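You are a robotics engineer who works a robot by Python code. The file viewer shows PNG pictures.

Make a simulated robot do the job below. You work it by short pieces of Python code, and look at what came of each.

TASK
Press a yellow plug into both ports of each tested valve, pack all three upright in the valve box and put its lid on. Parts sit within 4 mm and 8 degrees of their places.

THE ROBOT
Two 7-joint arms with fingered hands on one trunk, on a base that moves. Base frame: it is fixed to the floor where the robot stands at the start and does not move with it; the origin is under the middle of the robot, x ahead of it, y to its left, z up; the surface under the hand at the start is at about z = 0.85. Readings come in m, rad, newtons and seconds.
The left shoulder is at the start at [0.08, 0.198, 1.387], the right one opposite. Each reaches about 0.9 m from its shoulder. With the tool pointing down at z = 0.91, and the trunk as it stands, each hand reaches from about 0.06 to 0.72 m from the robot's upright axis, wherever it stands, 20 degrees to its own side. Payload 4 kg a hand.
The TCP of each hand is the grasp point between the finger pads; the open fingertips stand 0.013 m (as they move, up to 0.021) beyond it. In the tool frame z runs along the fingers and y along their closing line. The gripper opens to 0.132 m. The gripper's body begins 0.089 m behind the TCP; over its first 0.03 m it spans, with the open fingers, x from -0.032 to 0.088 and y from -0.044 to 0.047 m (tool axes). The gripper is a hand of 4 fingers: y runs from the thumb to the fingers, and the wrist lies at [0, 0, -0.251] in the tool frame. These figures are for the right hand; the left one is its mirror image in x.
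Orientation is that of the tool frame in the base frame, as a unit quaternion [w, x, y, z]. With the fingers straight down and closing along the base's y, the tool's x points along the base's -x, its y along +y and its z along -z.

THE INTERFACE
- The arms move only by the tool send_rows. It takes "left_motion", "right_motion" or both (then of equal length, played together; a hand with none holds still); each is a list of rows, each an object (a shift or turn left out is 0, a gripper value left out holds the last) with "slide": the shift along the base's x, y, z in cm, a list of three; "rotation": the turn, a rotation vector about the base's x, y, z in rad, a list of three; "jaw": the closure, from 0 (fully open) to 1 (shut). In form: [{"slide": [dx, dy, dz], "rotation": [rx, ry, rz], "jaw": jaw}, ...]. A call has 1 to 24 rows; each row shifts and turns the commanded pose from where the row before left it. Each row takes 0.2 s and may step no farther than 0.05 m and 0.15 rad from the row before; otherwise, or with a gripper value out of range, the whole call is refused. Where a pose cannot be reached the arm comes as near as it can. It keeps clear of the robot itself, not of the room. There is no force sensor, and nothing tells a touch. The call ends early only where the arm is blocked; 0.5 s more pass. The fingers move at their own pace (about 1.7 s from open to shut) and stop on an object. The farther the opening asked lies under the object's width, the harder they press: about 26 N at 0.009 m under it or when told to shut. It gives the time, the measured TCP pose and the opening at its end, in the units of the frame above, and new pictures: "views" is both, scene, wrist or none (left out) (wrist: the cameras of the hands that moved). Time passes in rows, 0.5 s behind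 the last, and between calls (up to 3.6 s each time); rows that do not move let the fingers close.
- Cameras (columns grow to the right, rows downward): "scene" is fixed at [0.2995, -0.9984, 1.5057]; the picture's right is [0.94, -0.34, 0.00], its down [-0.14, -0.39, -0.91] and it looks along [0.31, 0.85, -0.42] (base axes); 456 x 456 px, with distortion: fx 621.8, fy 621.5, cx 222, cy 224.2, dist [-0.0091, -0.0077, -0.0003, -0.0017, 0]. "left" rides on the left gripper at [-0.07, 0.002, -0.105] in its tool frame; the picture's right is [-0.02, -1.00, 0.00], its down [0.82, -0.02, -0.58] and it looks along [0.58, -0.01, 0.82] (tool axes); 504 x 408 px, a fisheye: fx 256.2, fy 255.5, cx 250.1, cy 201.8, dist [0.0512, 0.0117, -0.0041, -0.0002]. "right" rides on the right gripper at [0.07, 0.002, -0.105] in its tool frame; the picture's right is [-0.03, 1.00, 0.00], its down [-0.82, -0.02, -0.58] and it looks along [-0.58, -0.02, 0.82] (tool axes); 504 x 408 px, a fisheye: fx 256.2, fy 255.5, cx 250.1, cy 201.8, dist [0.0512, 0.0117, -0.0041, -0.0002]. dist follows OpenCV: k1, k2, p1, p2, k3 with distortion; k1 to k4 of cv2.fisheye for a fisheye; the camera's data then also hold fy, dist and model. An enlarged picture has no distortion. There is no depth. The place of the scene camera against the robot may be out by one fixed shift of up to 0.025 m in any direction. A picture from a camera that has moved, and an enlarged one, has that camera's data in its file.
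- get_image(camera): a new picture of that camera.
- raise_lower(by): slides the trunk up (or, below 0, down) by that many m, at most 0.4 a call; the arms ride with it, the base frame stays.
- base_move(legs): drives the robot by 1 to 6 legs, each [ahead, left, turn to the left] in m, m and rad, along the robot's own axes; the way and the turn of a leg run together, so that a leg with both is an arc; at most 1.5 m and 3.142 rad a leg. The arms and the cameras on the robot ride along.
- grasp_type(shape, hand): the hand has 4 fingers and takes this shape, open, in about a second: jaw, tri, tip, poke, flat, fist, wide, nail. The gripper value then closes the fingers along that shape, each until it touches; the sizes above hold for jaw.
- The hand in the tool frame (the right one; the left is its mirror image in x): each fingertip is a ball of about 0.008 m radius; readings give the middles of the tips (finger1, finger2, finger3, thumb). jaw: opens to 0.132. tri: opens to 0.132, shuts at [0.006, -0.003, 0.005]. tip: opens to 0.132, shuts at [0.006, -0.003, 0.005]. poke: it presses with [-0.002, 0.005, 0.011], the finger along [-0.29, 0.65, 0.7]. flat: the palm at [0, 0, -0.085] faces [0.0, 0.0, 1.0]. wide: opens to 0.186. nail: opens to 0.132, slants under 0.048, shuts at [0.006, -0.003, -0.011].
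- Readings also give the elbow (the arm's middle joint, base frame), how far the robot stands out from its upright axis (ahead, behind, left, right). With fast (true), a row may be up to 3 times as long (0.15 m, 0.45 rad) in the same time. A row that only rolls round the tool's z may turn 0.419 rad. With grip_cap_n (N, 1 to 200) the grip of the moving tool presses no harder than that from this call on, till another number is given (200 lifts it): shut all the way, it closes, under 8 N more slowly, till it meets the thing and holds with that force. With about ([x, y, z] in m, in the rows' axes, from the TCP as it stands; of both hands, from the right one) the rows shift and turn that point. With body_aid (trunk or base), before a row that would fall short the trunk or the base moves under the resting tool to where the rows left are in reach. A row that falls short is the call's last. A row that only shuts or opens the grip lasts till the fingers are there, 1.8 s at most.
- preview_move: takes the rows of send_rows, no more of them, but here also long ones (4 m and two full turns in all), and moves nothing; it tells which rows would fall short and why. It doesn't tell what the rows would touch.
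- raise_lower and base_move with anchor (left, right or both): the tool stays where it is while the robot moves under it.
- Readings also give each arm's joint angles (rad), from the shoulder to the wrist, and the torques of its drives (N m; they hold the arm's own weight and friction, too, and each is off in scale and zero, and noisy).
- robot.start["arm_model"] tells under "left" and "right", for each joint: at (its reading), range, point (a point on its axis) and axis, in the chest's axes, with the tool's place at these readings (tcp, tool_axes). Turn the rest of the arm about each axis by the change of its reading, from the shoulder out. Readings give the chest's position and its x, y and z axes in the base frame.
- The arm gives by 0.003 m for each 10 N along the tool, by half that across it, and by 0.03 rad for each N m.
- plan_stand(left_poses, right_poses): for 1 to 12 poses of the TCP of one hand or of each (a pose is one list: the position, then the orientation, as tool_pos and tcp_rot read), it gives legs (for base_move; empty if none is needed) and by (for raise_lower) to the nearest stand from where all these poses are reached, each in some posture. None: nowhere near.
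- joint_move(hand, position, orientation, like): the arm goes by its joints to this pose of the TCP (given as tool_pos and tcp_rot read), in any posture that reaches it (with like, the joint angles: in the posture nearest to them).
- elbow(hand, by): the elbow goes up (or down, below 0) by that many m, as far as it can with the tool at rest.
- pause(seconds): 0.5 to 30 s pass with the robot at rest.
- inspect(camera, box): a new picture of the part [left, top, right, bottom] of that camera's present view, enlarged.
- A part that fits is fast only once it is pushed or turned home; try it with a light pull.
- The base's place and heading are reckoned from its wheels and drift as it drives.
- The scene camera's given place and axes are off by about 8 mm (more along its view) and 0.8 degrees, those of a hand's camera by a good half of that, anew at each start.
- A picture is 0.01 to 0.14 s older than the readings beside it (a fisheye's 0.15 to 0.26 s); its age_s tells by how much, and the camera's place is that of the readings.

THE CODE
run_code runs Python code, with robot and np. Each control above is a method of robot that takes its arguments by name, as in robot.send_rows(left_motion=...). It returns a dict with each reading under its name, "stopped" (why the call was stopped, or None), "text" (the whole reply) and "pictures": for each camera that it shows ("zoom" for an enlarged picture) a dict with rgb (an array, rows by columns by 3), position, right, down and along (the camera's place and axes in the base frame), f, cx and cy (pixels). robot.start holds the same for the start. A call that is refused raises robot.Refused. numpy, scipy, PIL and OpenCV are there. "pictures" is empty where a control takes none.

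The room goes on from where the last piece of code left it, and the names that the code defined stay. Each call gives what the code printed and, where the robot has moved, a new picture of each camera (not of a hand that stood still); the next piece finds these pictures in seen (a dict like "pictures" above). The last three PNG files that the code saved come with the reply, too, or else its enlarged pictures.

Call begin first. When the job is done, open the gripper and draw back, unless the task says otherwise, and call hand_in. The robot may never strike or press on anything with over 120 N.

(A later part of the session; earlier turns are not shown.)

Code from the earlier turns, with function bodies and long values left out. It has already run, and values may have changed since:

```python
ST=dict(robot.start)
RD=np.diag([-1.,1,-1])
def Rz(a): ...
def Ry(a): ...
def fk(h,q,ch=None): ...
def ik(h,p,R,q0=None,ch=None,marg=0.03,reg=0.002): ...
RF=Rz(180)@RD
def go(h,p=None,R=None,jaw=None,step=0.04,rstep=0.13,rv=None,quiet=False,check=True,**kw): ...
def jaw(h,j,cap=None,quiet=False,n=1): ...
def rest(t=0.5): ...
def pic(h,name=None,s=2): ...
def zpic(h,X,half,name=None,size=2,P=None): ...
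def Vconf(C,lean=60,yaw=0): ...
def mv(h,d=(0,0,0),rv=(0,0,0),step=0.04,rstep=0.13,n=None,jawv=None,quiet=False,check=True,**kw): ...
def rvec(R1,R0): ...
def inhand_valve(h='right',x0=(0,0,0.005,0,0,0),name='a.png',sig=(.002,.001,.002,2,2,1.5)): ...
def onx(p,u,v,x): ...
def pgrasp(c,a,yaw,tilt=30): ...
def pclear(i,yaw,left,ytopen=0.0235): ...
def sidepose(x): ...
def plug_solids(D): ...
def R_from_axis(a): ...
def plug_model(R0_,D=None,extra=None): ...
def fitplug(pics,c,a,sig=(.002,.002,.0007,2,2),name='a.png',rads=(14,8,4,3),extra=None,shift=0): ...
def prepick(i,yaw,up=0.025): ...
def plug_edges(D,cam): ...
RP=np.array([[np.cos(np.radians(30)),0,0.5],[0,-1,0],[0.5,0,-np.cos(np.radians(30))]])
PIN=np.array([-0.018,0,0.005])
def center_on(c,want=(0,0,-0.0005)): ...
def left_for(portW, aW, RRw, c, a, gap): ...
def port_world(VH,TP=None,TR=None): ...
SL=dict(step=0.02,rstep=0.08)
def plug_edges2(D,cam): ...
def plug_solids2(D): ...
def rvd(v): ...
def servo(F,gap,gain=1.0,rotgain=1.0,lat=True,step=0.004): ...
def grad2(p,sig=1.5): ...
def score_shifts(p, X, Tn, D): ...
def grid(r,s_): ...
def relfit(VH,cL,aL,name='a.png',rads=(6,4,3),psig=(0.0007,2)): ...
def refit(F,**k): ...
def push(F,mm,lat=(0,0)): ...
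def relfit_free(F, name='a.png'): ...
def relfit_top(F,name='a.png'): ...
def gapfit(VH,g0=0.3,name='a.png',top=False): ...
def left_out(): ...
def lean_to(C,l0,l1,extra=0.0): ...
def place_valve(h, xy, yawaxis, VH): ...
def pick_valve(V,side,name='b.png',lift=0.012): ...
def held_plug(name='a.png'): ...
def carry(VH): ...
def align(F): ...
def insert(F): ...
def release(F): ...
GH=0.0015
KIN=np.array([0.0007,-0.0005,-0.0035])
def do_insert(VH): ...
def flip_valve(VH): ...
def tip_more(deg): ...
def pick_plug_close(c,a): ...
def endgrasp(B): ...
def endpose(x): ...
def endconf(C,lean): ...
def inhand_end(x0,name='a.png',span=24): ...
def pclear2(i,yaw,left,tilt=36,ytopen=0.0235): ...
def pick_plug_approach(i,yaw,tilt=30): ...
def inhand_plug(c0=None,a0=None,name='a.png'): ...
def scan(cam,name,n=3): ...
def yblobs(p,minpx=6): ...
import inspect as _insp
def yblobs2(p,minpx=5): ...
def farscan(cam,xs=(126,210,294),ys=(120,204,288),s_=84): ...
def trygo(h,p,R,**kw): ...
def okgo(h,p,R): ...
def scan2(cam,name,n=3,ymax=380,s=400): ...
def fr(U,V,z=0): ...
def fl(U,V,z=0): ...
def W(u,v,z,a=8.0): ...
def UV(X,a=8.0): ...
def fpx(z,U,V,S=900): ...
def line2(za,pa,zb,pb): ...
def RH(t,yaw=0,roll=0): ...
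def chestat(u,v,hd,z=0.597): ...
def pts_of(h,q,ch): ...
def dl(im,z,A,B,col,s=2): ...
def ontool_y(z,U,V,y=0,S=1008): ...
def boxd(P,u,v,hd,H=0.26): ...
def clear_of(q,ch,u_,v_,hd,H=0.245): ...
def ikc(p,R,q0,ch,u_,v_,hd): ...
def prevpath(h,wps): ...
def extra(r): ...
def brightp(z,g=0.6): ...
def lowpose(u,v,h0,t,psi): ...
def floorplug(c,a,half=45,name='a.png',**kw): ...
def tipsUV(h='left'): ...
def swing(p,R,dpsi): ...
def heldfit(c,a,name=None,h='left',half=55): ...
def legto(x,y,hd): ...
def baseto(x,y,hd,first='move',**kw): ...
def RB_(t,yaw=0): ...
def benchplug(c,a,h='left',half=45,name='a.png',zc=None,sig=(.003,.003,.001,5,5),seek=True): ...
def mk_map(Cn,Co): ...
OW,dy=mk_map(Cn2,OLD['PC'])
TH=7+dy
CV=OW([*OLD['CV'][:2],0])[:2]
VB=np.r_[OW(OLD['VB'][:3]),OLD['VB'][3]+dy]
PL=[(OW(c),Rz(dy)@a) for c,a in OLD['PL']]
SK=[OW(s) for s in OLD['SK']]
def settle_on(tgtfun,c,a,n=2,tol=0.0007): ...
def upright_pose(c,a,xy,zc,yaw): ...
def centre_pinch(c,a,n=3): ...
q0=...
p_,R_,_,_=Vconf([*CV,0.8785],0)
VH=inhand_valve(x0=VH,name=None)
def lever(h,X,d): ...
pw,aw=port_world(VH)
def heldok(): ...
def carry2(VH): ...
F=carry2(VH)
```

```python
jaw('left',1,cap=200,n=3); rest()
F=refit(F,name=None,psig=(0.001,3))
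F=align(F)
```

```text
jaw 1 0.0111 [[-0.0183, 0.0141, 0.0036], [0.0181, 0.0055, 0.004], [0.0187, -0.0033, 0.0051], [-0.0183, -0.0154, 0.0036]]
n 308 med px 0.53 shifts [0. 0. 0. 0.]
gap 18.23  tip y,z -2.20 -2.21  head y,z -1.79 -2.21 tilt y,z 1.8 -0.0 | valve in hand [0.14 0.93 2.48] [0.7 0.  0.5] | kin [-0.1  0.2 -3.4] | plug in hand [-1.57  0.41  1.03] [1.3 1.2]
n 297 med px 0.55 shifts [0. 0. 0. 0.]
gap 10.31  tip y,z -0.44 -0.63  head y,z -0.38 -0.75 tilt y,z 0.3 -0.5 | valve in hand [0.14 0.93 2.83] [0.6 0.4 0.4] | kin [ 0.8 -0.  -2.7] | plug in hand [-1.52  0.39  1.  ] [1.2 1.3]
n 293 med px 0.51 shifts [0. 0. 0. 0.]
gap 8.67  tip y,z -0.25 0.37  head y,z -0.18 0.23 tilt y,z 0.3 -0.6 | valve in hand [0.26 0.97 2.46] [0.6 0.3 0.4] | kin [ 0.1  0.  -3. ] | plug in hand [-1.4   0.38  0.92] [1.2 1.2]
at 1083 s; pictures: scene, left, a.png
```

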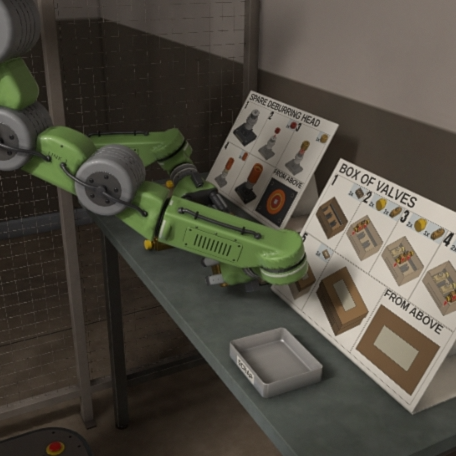

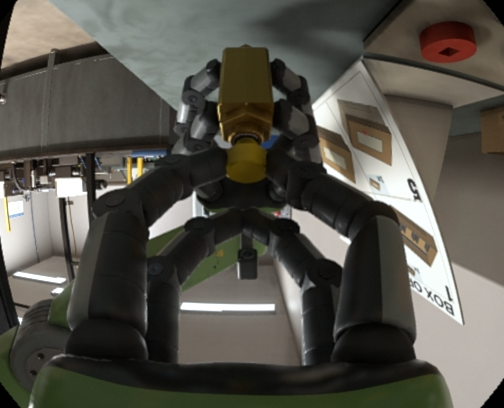

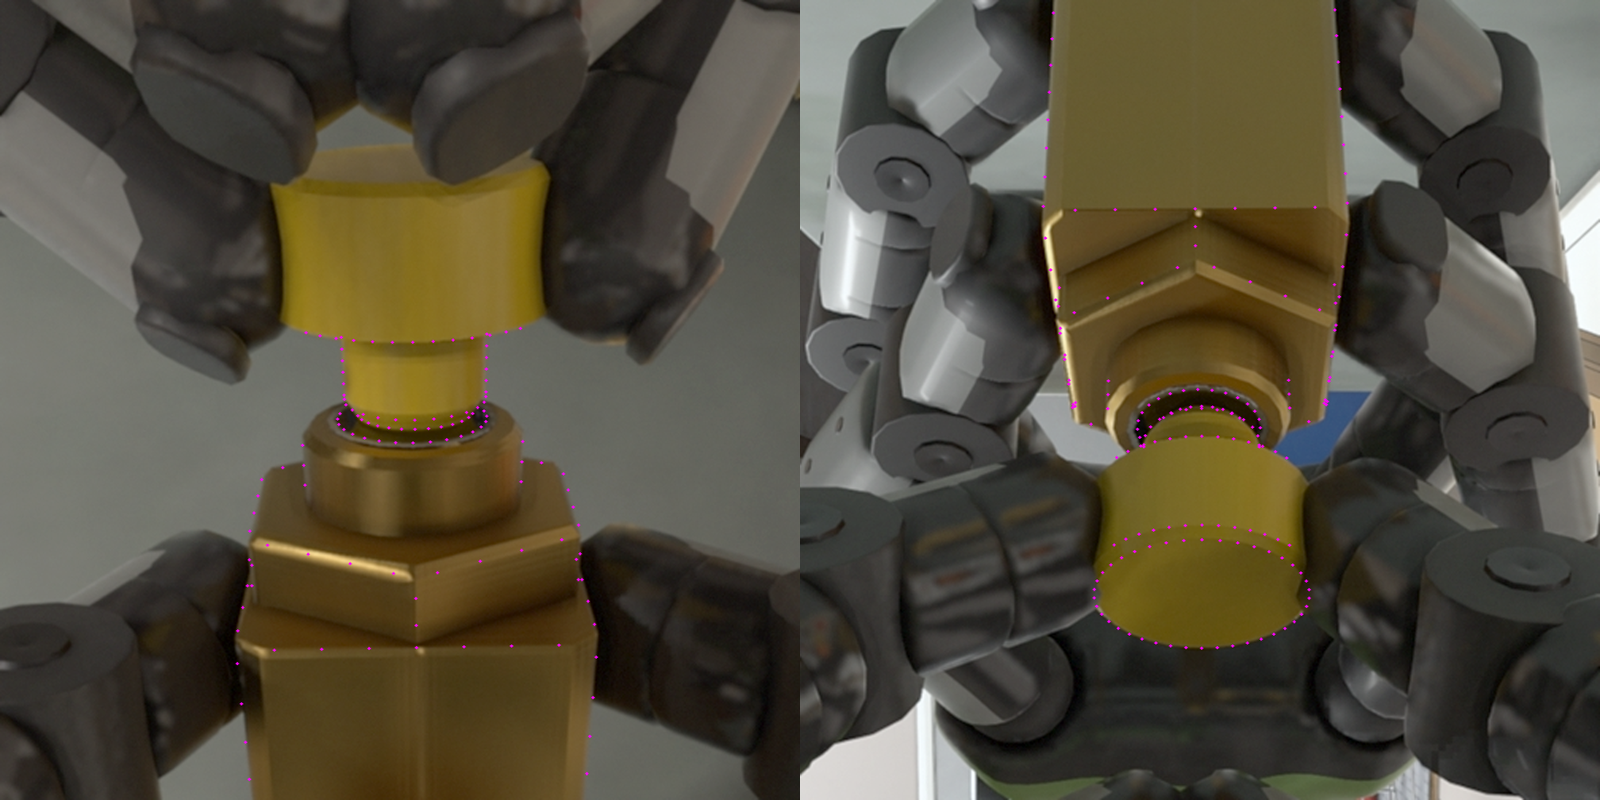

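```python
F,ok=insert(F); print('seated',ok)
```

```text
n 218 med px 0.46 shifts [0. 0. 0. 0.]
gap 6.07  tip y,z -0.06 0.93  head y,z 0.02 0.99 tilt y,z 0.4 0.3 | valve in hand [-0.01  0.92  2.76] [0.5 0.5 0.4] | kin [ 1.   0.4 -3.3] | plug in hand [-1.05  0.33  0.85] [1.8 1.1]
   force ~1.3 N
n 212 med px 0.42 shifts [0. 0. 0. 0.]
gap 3.43  tip y,z -0.01 2.53  head y,z 0.13 3.08 tilt y,z 0.6 2.4 | valve in hand [-0.45  1.03  2.38] [ 0.3 -0.2  0.4] | kin [-1.4  0.7 -2.8] | plug in hand [-0.34  0.11  0.64] [3.3 1.2]
   force ~3.5 N
CHECK
seated False
at 1086 s; pictures: scene, left, a.png
```

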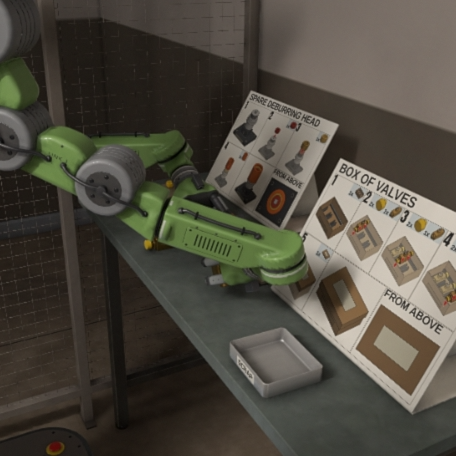

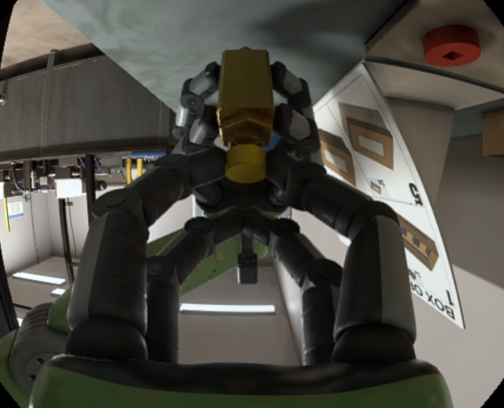

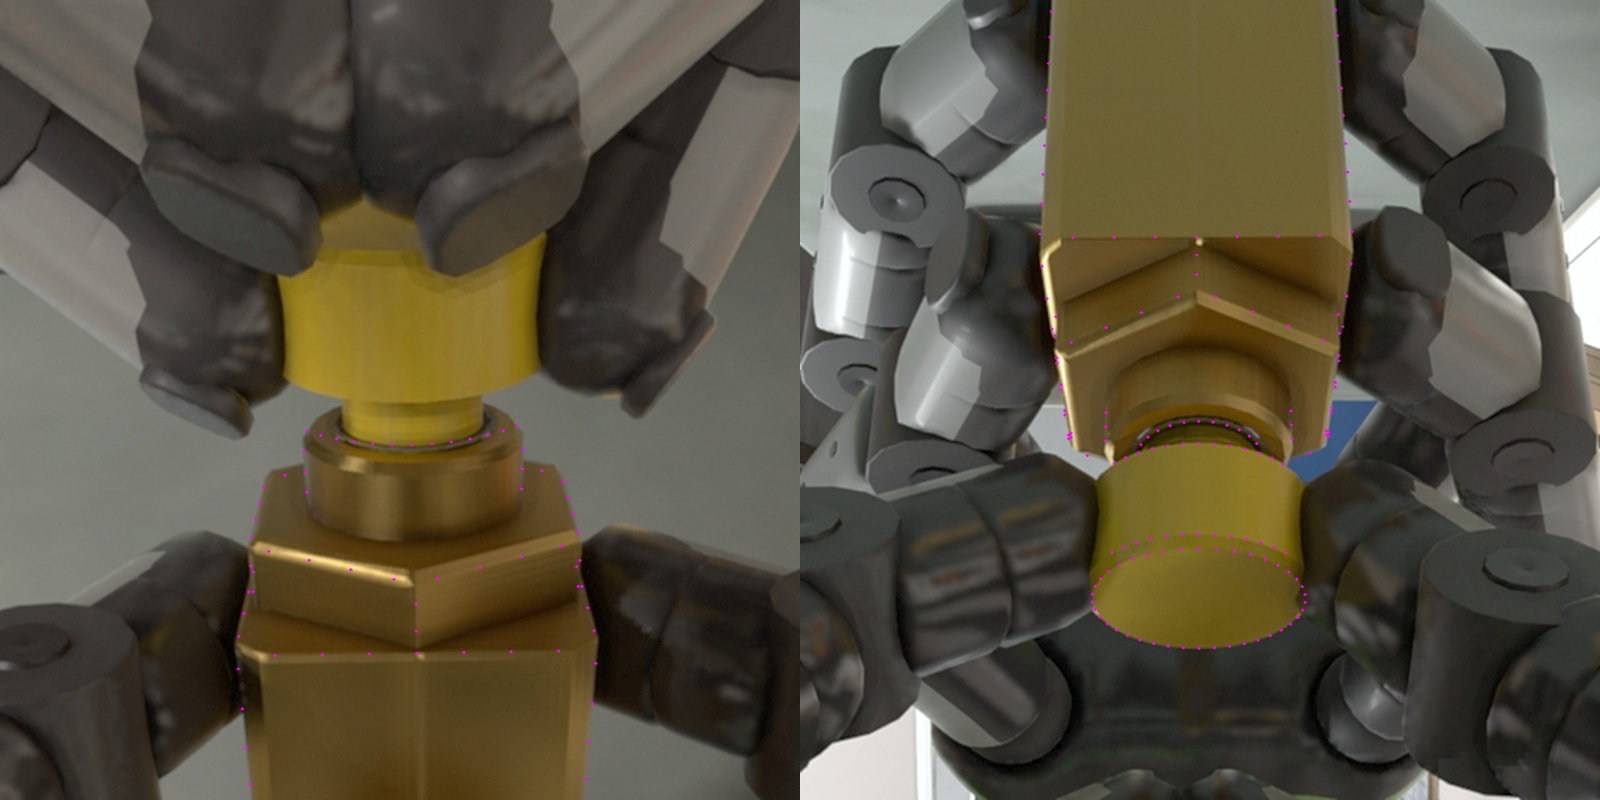

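```python
VHn,g=gapfit(F['VH'],5.0,'b.png')
J0=ST['right_joint torques'][4]-3.5*0.21
def press_on(F,VHn,g,J0,steps=(2.5,2.5,2.5,2.5,2,2,1.5),fmax=2.3):
    for mm in steps:
        push(F,mm); v0=VHn.copy(); VHn,g=gapfit(VHn,max(g-mm*0.55,0.1),'a.png'); dj=ST['right_joint torques'][4]-J0
        print('   force ~%.1f N'%(dj/0.2285),'open',ST['left_opening'])
        if np.linalg.norm(VHn[:3]-v0[:3])>0.0013: print('valve slid'); break
        if dj>fmax: break
    return VHn,g
VHn,g=press_on(F,VHn,g,J0,steps=(2.5,2.5,2.5))
```

```text
gap 5.17 tilt -0.7 0.4 | valve [-0.18  1.2   2.22] [-0.   0.1  0.2] | J5 2.09 J6 0.82 z 0.9045
gap 4.10 tilt -0.5 0.6 | valve [0.26 1.18 2.25] [-0.1  1.   0.4] | J5 2.29 J6 0.73 z 0.9056
   force ~4.1 N open 0.0113
gap 2.50 tilt -0.5 0.3 | valve [-1.2   1.25  2.1 ] [0.1 1.4 0.1] | J5 2.26 J6 0.78 z 0.9058
   force ~4.0 N open 0.0113
valve slid
at 1089 s; pictures: scene, left, b.png, a.png
```

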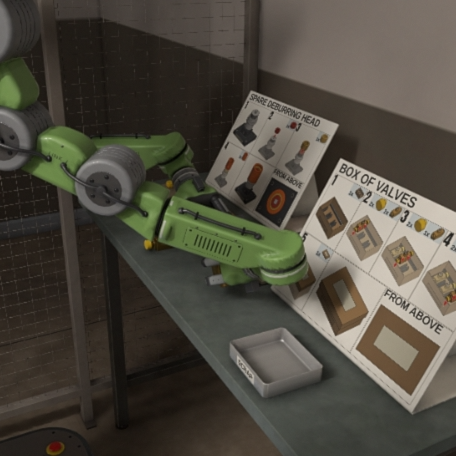

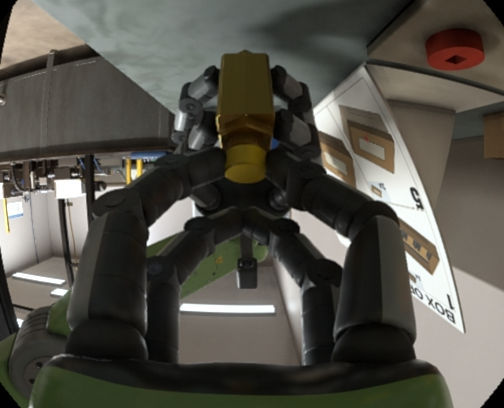

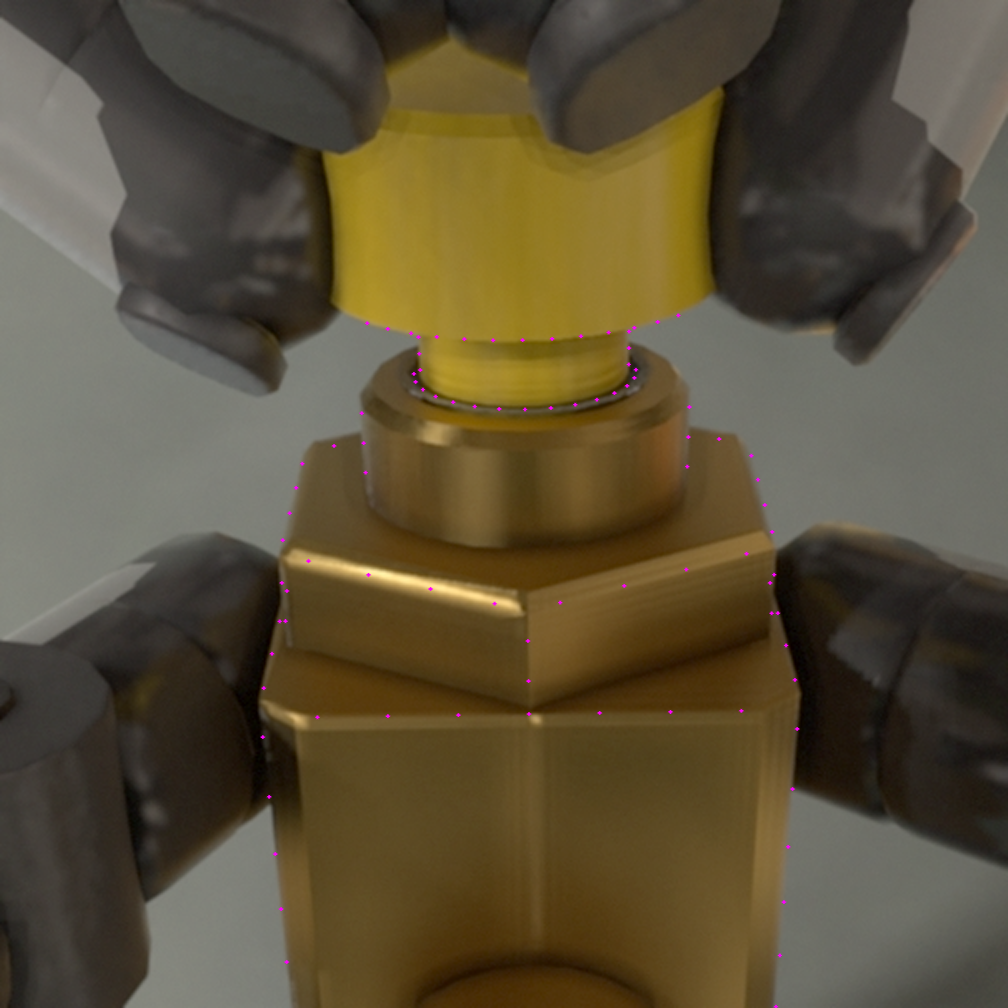

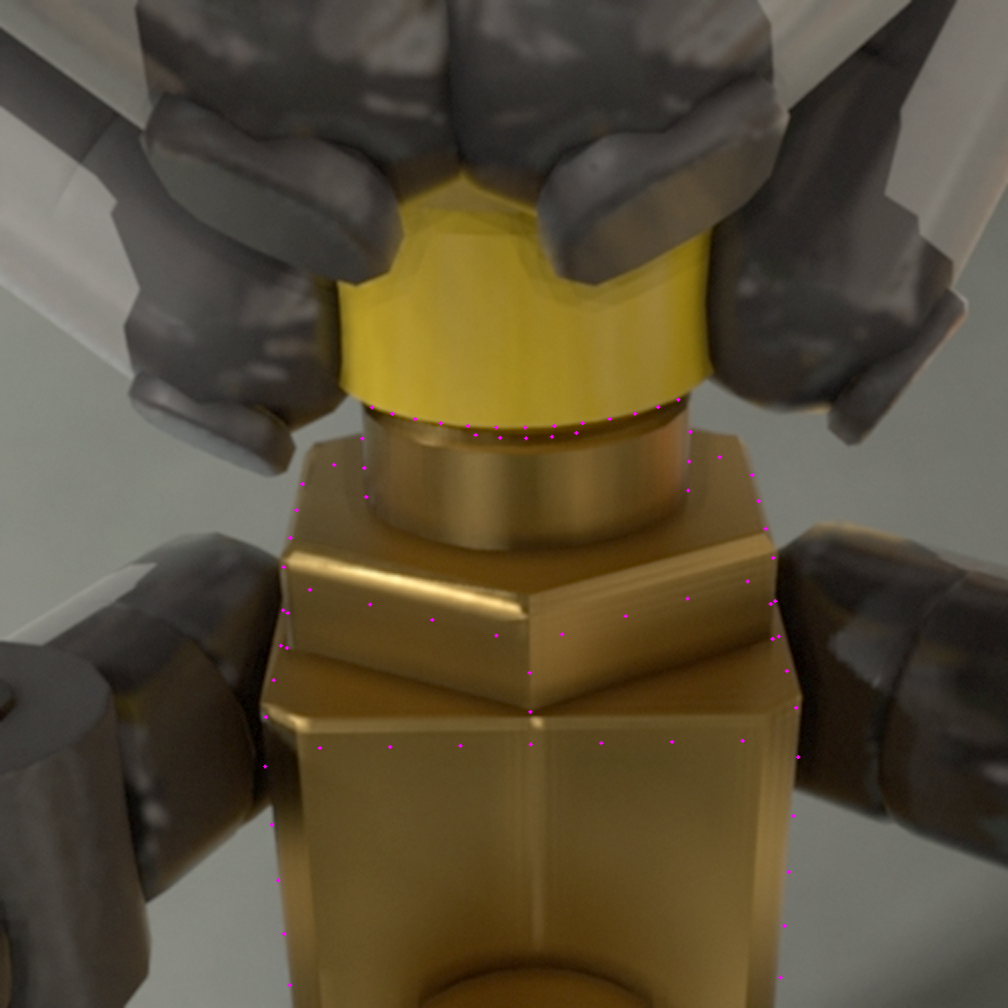

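```python
VH0=np.array([-0.0003,0.0012,0.0024,0,0.3,0.3])
for mm in (2.5,2.5,2,2,1.5):
    push(F,mm); VHn,g=gapfit(VH0,0.2,'a.png'); dj=ST['right_joint torques'][4]-J0
    print('   force ~%.1f N'%(dj/0.2285),'open',ST['left_opening'])
    if dj>2.2: break
```

```text
gap -0.01 tilt -0.4 0.5 | valve [-0.05  1.05  2.71] [0.6 1.2 0.5] | J5 2.47 J6 0.67 z 0.9054
   force ~4.9 N open 0.0113
gap -0.17 tilt -0.4 0.3 | valve [-0.28  1.01  2.23] [0.6 0.6 0.6] | J5 3.09 J6 0.81 z 0.9038
   force ~7.6 N open 0.0117
gap -0.13 tilt -0.2 0.1 | valve [-0.51  1.19  2.88] [0.5 1.  0.4] | J5 3.37 J6 0.96 z 0.9034
   force ~8.8 N open 0.0118
gap -0.02 tilt -0.6 0.0 | valve [-1.05  1.45  1.89] [ 0.5 -0.5  0.4] | J5 3.85 J6 0.9 z 0.9036
   force ~10.9 N open 0.0122
at 1094 s; pictures: scene, left, a.png
```

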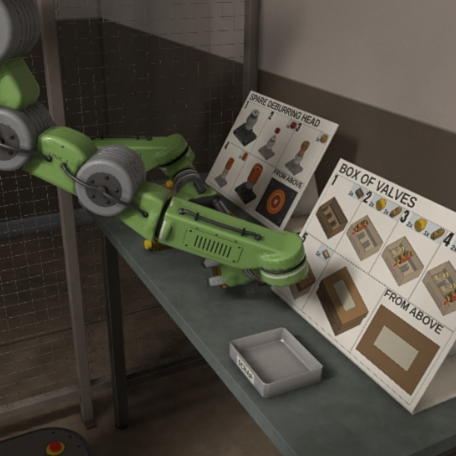

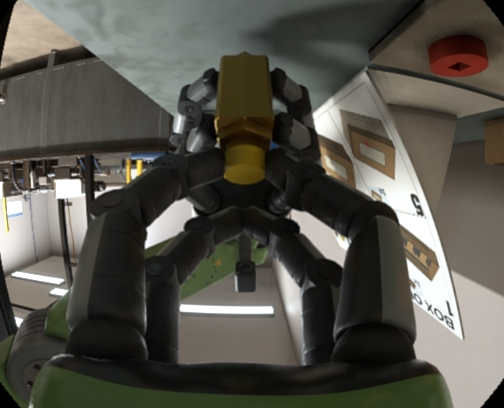

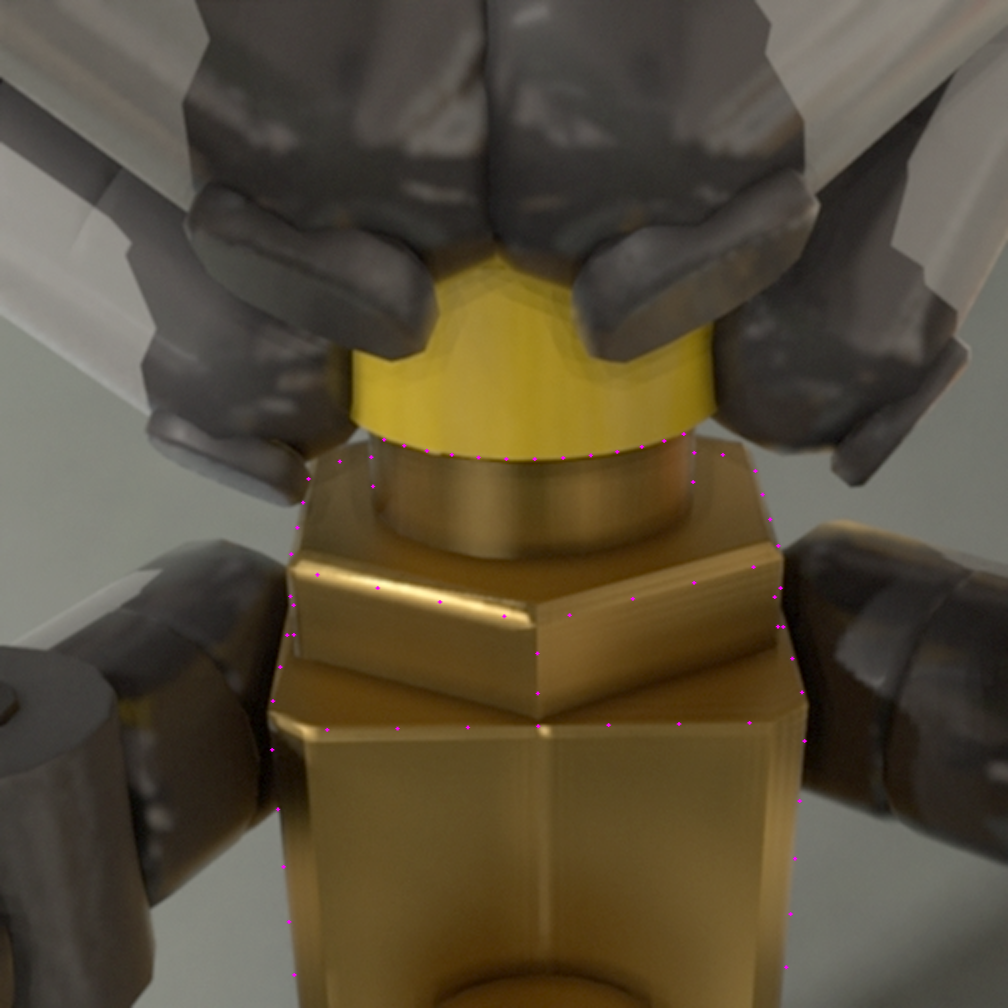

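```python
F['VH']=VH0.copy()
VHn,g=release(F)
def left_out():
    go('left',OW([0.68,0.16,1.02]),None,quiet=True)
    go('left',OW([0.68,0.25,1.02]),Rz(TH-90)@RF@Ry(45),quiet=True)
    go('left',OW([0.68,0.48,1.02]),Rz(TH-90)@RF@Ry(35))
VH=flip_valve(VHn); print(ST['right_opening'])
```

```text
gap -0.11 tilt 0.3 0.3 | valve [-0.57  1.12  3.23] [0.5 0.  0.5] | J5 1.42 J6 0.85 z 0.9067
left pos [0.6562 0.504  1.02  ] open 0.0351 J [ 0.32 -0.14  1.2   0.82  1.76 -2.67 -2.12] perr [-1.2 -1.   0. ] rerr [ 0.34  0.03 -0.42]
right pos [0.6897 0.076  0.8797] open 0.0237 J [ 0.1  -0.4   1.09  1.01  0.71 -2.09  0.62]
right pos [0.6831 0.0779 0.9339] open 0.0504 J [ 0.09 -0.48  1.25  1.05  0.83 -2.28  0.73]
right pos [0.6854 0.0769 0.9345] open 0.0504 J [ 0.09 -0.25  0.82  1.4   1.08 -2.62 -2.15]
n 161 med px 0.48 shifts [0. 0.]
valve [  0.6862   0.0763   0.867  100.0966] d [-0.6868  0.3942  0.3606]
jaw 1 0.0249 [[0.0178, 0.0193, 0.005], [-0.0179, 0.0192, 0.0051], [-0.018, -0.0192, 0.0041], [0.018, -0.0179, 0.0036]]
right pos [0.6865 0.0756 0.8829] open 0.0249 J [ 0.09 -0.2   0.65  1.4   0.87 -2.35 -2.36]
n 159 med px 0.46 shifts [0. 0.]
in hand [-0.1092  0.5012  2.9133] [ 0.29   -0.2616  0.2909] sd [0.0561 0.0498 0.0955] [0.1242 0.1296 0.0916]
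right pos [0.6855 0.0766 0.8827] open 0.0249 J [ 0.09 -0.42  1.12  1.02  0.74 -2.14  0.64]
right pos [0.6894 0.0725 0.9111] open 0.0248 J [ 0.6   0.03  0.96  0.32  1.84 -2.48  0.41]
n 160 med px 0.59 shifts [0. 0.]
in hand [-0.3078  0.5719  3.3574] [0.3398 0.4164 0.22  ] sd [0.0615 0.0524 0.0965] [0.1374 0.125  0.0908]
0.0248
at 1134 s; pictures: scene, right, left, b.png, a.png, c.png
```

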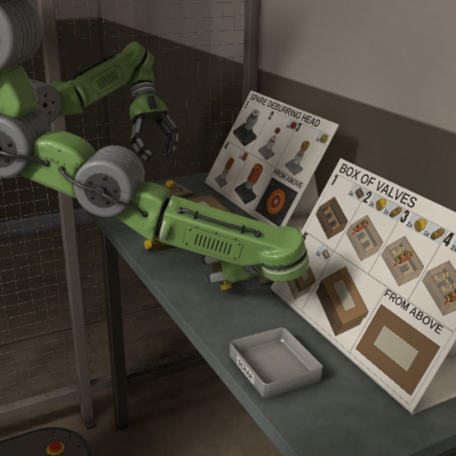

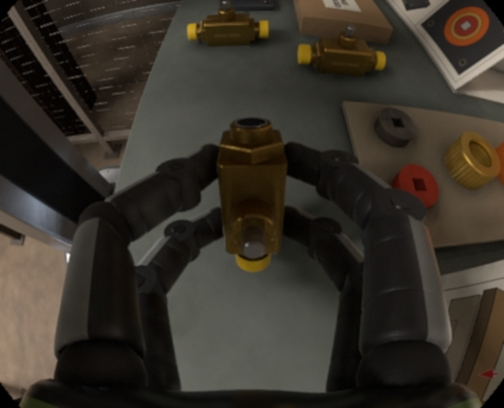

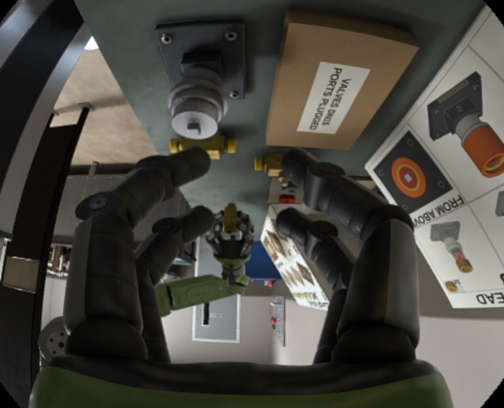

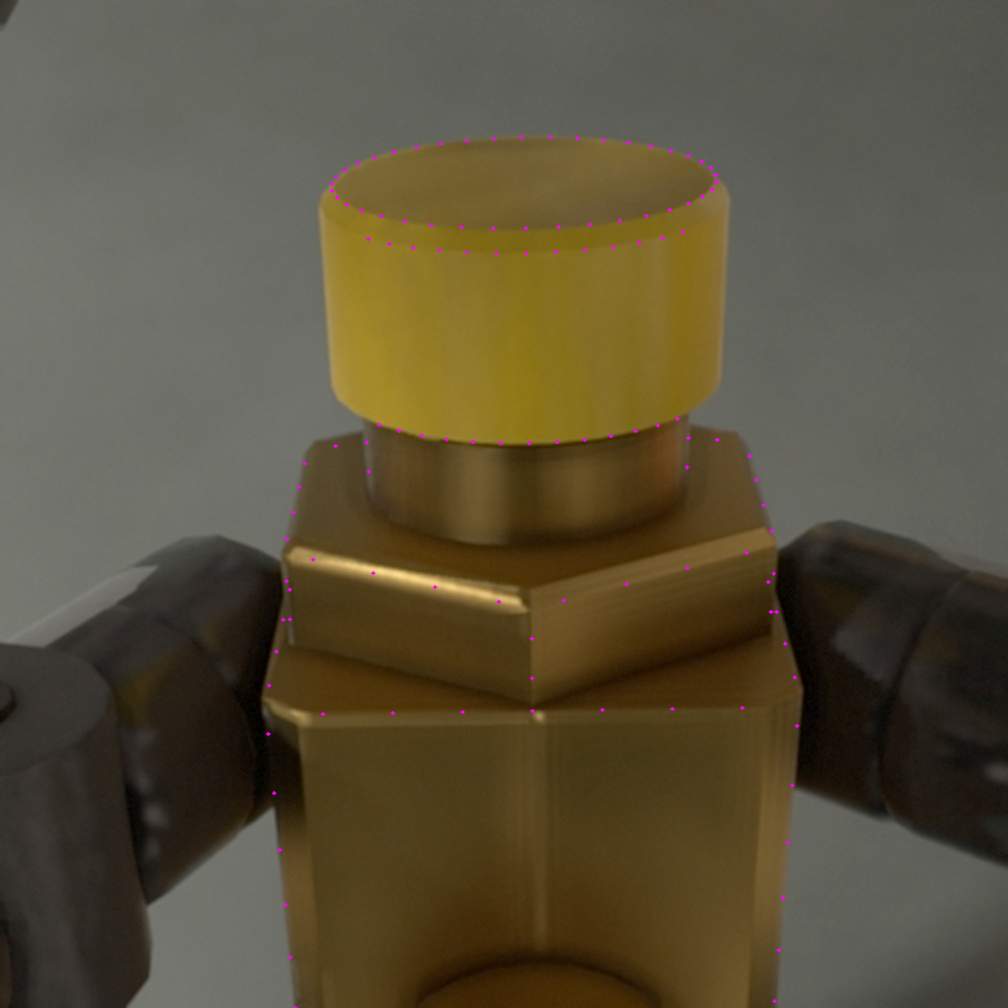

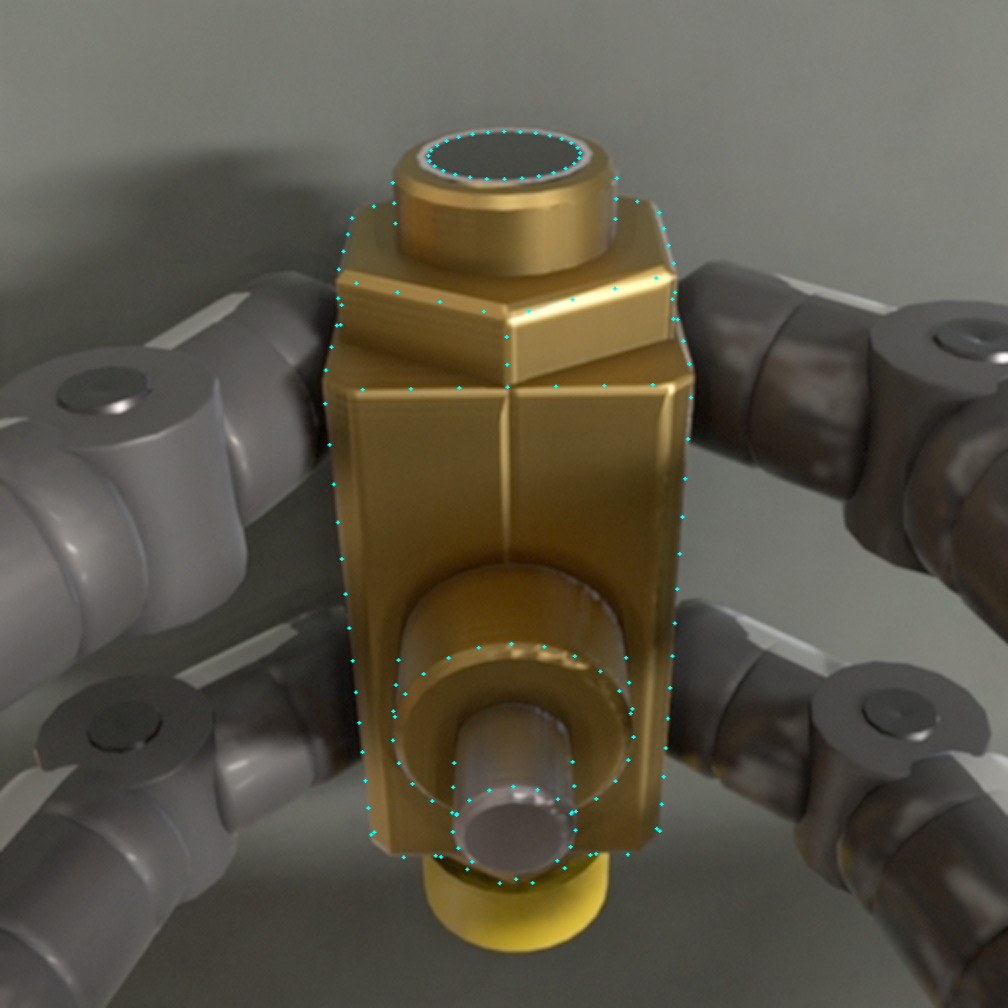

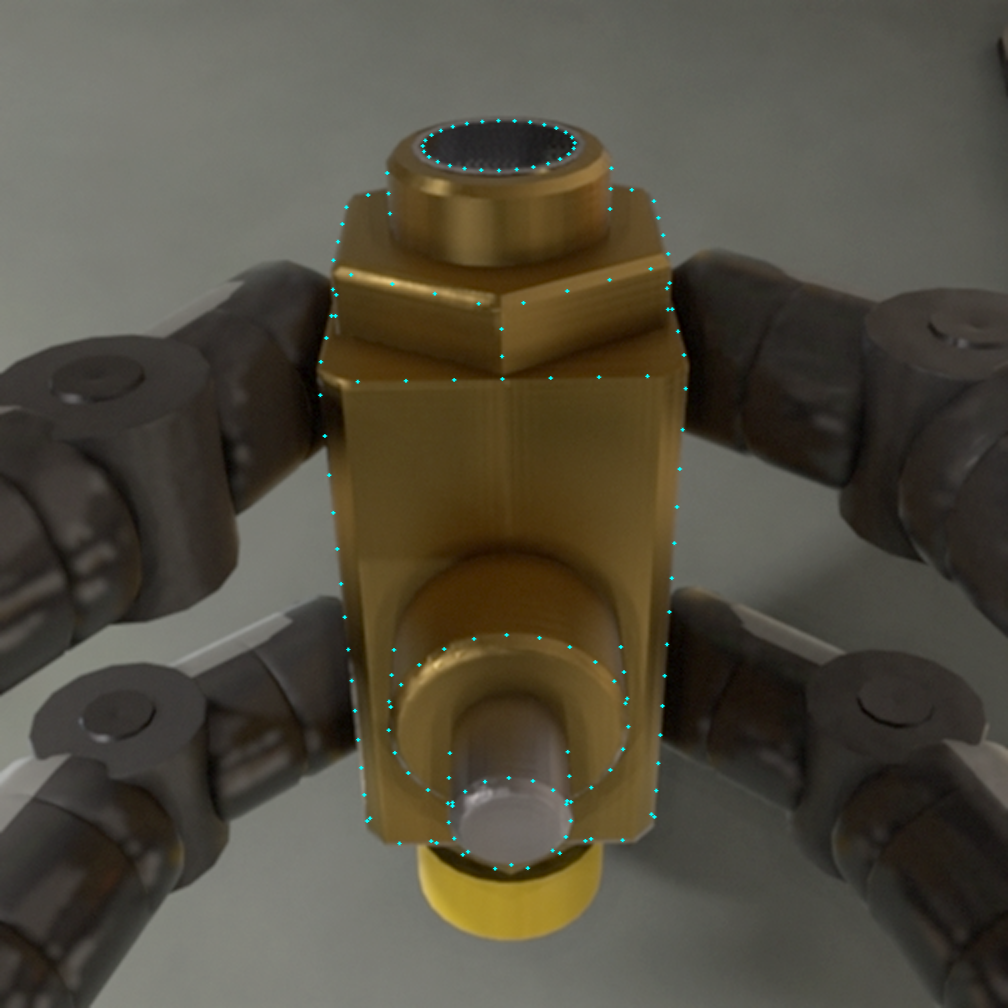

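```python
jaw('left',0.755,cap=200,n=2)
p,R=pgrasp(*PL[3],72.6,28); print(p,R[:,2],np.round(ik('left',p,R,q0=[0.1,-0.3,1.0,1.0,0.3,-1.6,0.5])[0],2))
go('left',OW([0.70,0.52,1.02]),Rz(TH-20)@RF@Ry(20),step=0.03)
go('left',OW([0.72,0.60,0.99]),R,step=0.03)
go('left',p+[0,0,0.04],R,step=0.02); rest()
z=zpic('left',PL[3][0],50); c3,a3=fitplug([z],*PL[3],name='b.png',sig=(.003,.003,.0005,2,2),rads=(30,18,10,5,3))
```

```text
jaw 0.755 0.0302 [[-0.0167, 0.0237, 0.0052], [0.0179, 0.0239, 0.0061], [0.0183, -0.0232, 0.0062], [-0.0178, -0.0247, 0.006]]
[0.7208 0.673  0.8887] [ 0.1844  0.6034 -0.7759] [ 0.03 -0.04  0.81  0.81 -0.18 -1.51  0.02]
left pos [0.6751 0.5455 1.0176] open 0.0304 J [ 0.18 -0.42  1.28  1.2   0.94 -2.18 -1.28] perr [-0.5 -0.4 -2.4] rerr [ 0.21 -0.02 -0.05]
left pos [0.6897 0.6272 0.9922] open 0.0304 J [-0.08 -0.29  1.09  1.06 -0.02 -1.89  0.11] perr [-2.2  0.5  2.2] rerr [ 0.42 -0.24 -0.01]
left pos [0.7184 0.6731 0.9271] open 0.0304 J [ 0.03 -0.09  0.9   0.86 -0.13 -1.61  0.01] perr [-2.4  0.1 -1.6] rerr [-0.23  0.4   0.17]
n 70 med px 0.26 shifts [0. 0.]
plug [719.5072 660.6119 872.641 ] d [ 1.9156 -2.3862  0.6503] axis [-0.0281 -0.1837  0.9826] dtilt [-0.1067  1.403 ] sd [0.0687 0.1845 0.1563] [0.2502 0.2952]
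at 1142 s; pictures: scene, left, b.png
```

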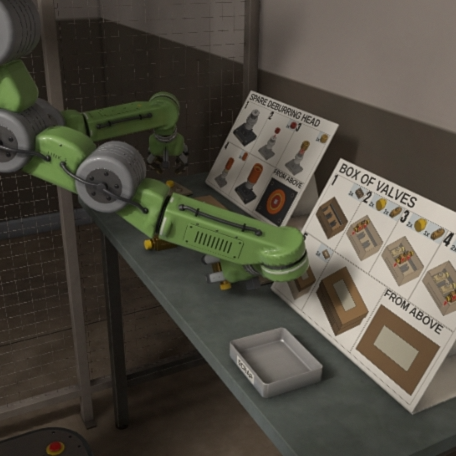

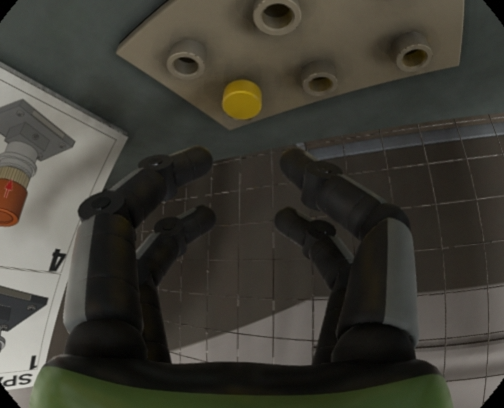

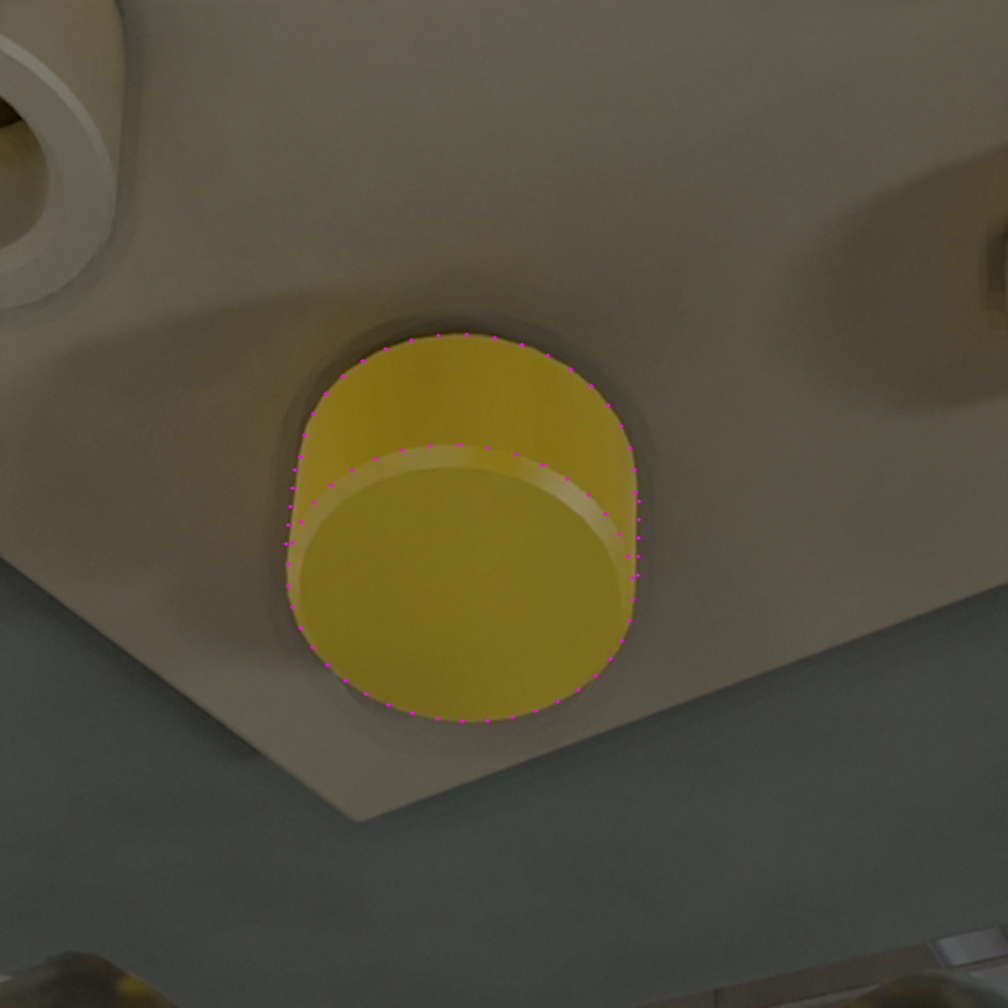

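```python
dS=c3-PL[3][0]; dS[2]=0; SK=[s+dS for s in SK]; PL[3]=(c3,a3)
for yw in (55,65,72,80,90,100,110):
    p,R=pgrasp(c3,a3,yw,30)
    cams=np.array([p+R@np.array(x) for x in ([-0.078,0,-0.105],[-0.093,0,-0.126])])
    print(yw,round(pclear2(3,yw,[3],30)*1000,1),round(pclear2(3,yw,[3],30,0.022)*1000,1),np.round(cams,3).tolist())
```

```text
55 -0.5 -0.1 [[0.657, 0.562, 0.92], [0.643, 0.542, 0.927]]
65 2.7 3.0 [[0.673, 0.553, 0.919], [0.663, 0.53, 0.925]]
72 4.3 5.0 [[0.685, 0.548, 0.919], [0.677, 0.525, 0.925]]
80 3.0 3.9 [[0.699, 0.545, 0.918], [0.695, 0.52, 0.925]]
90 2.6 3.6 [[0.718, 0.543, 0.919], [0.718, 0.518, 0.925]]
100 3.1 3.1 [[0.736, 0.545, 0.919], [0.74, 0.52, 0.926]]
110 1.7 1.7 [[0.754, 0.549, 0.921], [0.762, 0.526, 0.927]]
at 1142 s; pictures: none, as the robot has not moved
```

```python
p,R=pgrasp(c3,a3,73,30)
z=pic('left'); mv('left',p-z['TP']+a3*0.015,rvec(R,z['TR']),step=0.008); rest()
z=zpic('left',c3,50); c3,a3=fitplug([z],c3,a3,name=None,sig=(.0015,.0015,.0005,1,1))
p,R=pgrasp(c3,a3,73,30)
mv('left',p-z['TP']+a3*0.003,rvec(R,z['TR']),step=0.005); rest()
c,a=inhand_plug(PIN-RP[:,2]*(GH+0.003),RP[:,2],name=None)
WANT=(-0.0006,0,-0.002)
c,a=centre_pinch(c,a)
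```

```text
left pos [0.7237 0.667  0.9051] open 0.0304 J [-0.   -0.05  0.84  0.78 -0.21 -1.53  0.06]
n 71 med px 0.39 shifts [0. 0.]
plug [719.135  660.1099 872.8964] d [-0.3722 -0.502   0.2555] axis [-0.0309 -0.19    0.9813] dtilt [ 0.3673 -0.1662] sd [0.0653 0.2068 0.1207] [0.2216 0.2415]
left pos [0.7224 0.669  0.8928] open 0.0304 J [-0.   -0.03  0.8   0.76 -0.24 -1.49  0.09]
n 71 med px 0.46 shifts [0. 0.]
plug [-19.85    -0.3043   8.4106] d [-0.2    -0.0043 -0.4866] axis [ 0.4974 -0.0015 -0.8675] dtilt [0.0864 0.1718] sd [0.1045 0.0264 0.2144] [0.2118 0.202 ]
  from pinch, plug axes (mm) [ 0.1031  0.3043 -3.8786] tilt [-0.1718  0.0864]
n 71 med px 0.51 shifts [0. 0.]
plug [-19.2482  -0.2348   5.8496] d [-0.1982  0.0652 -0.4494] axis [ 0.4971 -0.0016 -0.8677] dtilt [0.0038 0.02  ] sd [0.1069 0.0274 0.2125] [0.2107 0.1961]
  from pinch, plug axes (mm) [-0.6561  0.2348 -1.3599] tilt [-0.1918  0.0902]
n 71 med px 0.56 shifts [0. 0.]
plug [-19.5289   0.0288   6.2868] d [-0.1789  0.0288 -0.3122] axis [ 0.4965 -0.0009 -0.868 ] dtilt [-0.0372  0.0397] sd [0.1052 0.0268 0.2111] [0.2112 0.2021]
  from pinch, plug axes (mm) [-0.6806 -0.0288 -1.8789] tilt [-0.2315  0.053 ]
at 1148 s; pictures: scene, left, c.png
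```

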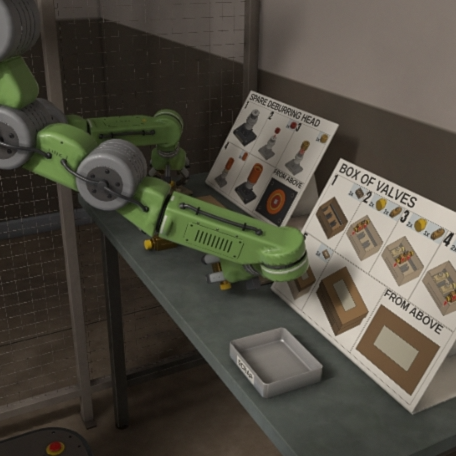

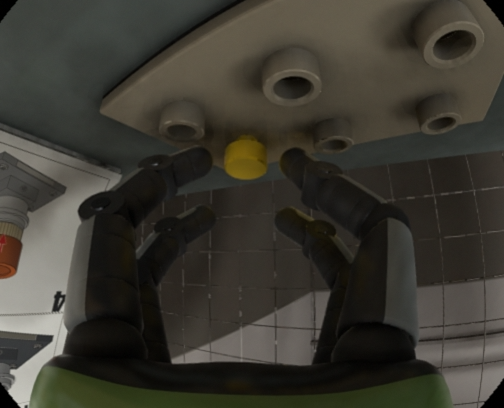

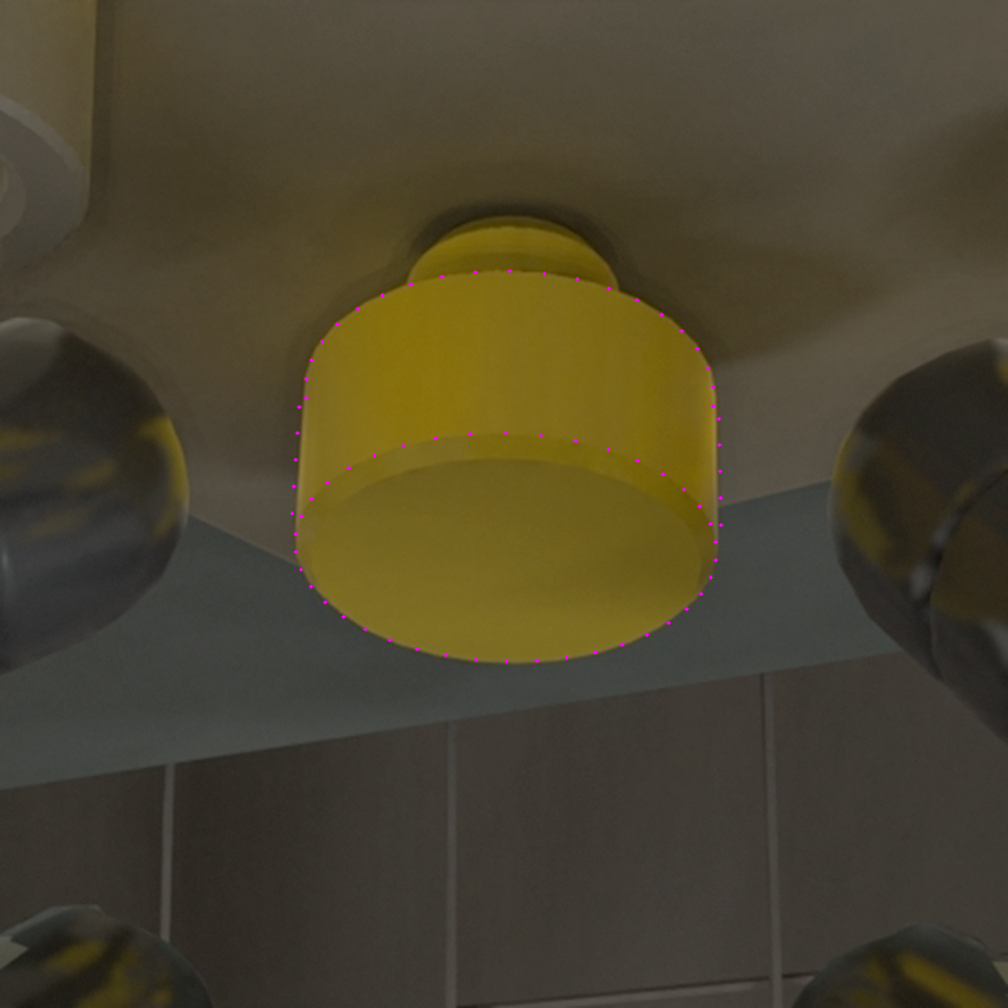

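```python
jaw('left',1,cap=4,quiet=True); jaw('left',1,cap=6,n=4); rest(); c,a=heldok()
mv('left',a3*0.02,step=0.005,quiet=True); rest(); c,a=heldok()
go('left',OW([0.71,0.60,1.0]),None,quiet=True,**SL); rest(); c,a=heldok()
go('left',OW([0.70,0.54,1.02]),Rz(TH-15)@RF@Ry(28),quiet=True,**SL); rest(); c,a=heldok()
go('left',OW([0.68,0.48,1.02]),Rz(TH-90)@RF@Ry(35),quiet=True,**SL); rest(); c,a=heldok()
VH=inhand_valve(x0=VH,name=None)
F=carry2(VH)
```

```text
jaw 1 0.0107 [[-0.0181, 0.0178, 0.0049], [0.0178, 0.0047, 0.0042], [0.018, -0.0061, 0.0039], [-0.0184, -0.0157, 0.0052]]
n 74 med px 0.47 shifts [0. 0.]
held plug from pinch (mm) [-0.79 -1.22 -0.95] tilt [ 1.2 -1.5]
n 55 med px 0.65 shifts [0. 0.]
held plug from pinch (mm) [-1.66 -2.   -0.87] tilt [-2.6 -6.8]
n 54 med px 0.61 shifts [0. 0.]
held plug from pinch (mm) [-1.69 -0.24 -0.99] tilt [-3.9  5.9]
n 77 med px 0.52 shifts [0. 0.]
held plug from pinch (mm) [-0.82 -1.22 -1.08] tilt [ 1.5 -1. ]
n 74 med px 0.56 shifts [0. 0.]
held plug from pinch (mm) [-0.48 -1.35 -1.31] tilt [ 1.3 -1.2]
n 158 med px 0.61 shifts [0. 0.]
in hand [-0.3824  0.615   3.4904] [0.3337 0.6641 0.0706] sd [0.0606 0.052  0.0978] [0.1337 0.1236 0.0926]
n 73 med px 0.53 shifts [0. 0.]
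held plug from pinch (mm) [-0.73 -1.21 -1.1 ] tilt [ 1.1 -1.8]
n 77 med px 0.4 shifts [0. 0.]
held plug from pinch (mm) [-1.08 -1.35 -0.91] tilt [ 1.5 -0.9]
left pos [0.6835 0.1025 0.9788] open 0.0105 J [-0.45 -0.14  0.85  0.91  1.42 -1.45 -2.44]
n 307 med px 0.51 shifts [0. 0. 0. 0.]
gap 18.58  tip y,z 0.28 -2.11  head y,z 0.35 -2.13 tilt y,z 0.3 -0.1 | valve in hand [-0.15  0.57  2.44] [1.  0.7 0.1] | kin [ 1.2 -1.4 -2.9] | plug in hand [-1.59 -1.34 -0.54] [ 1.5 -0.8]
at 1171 s; pictures: scene, left, a.png
```

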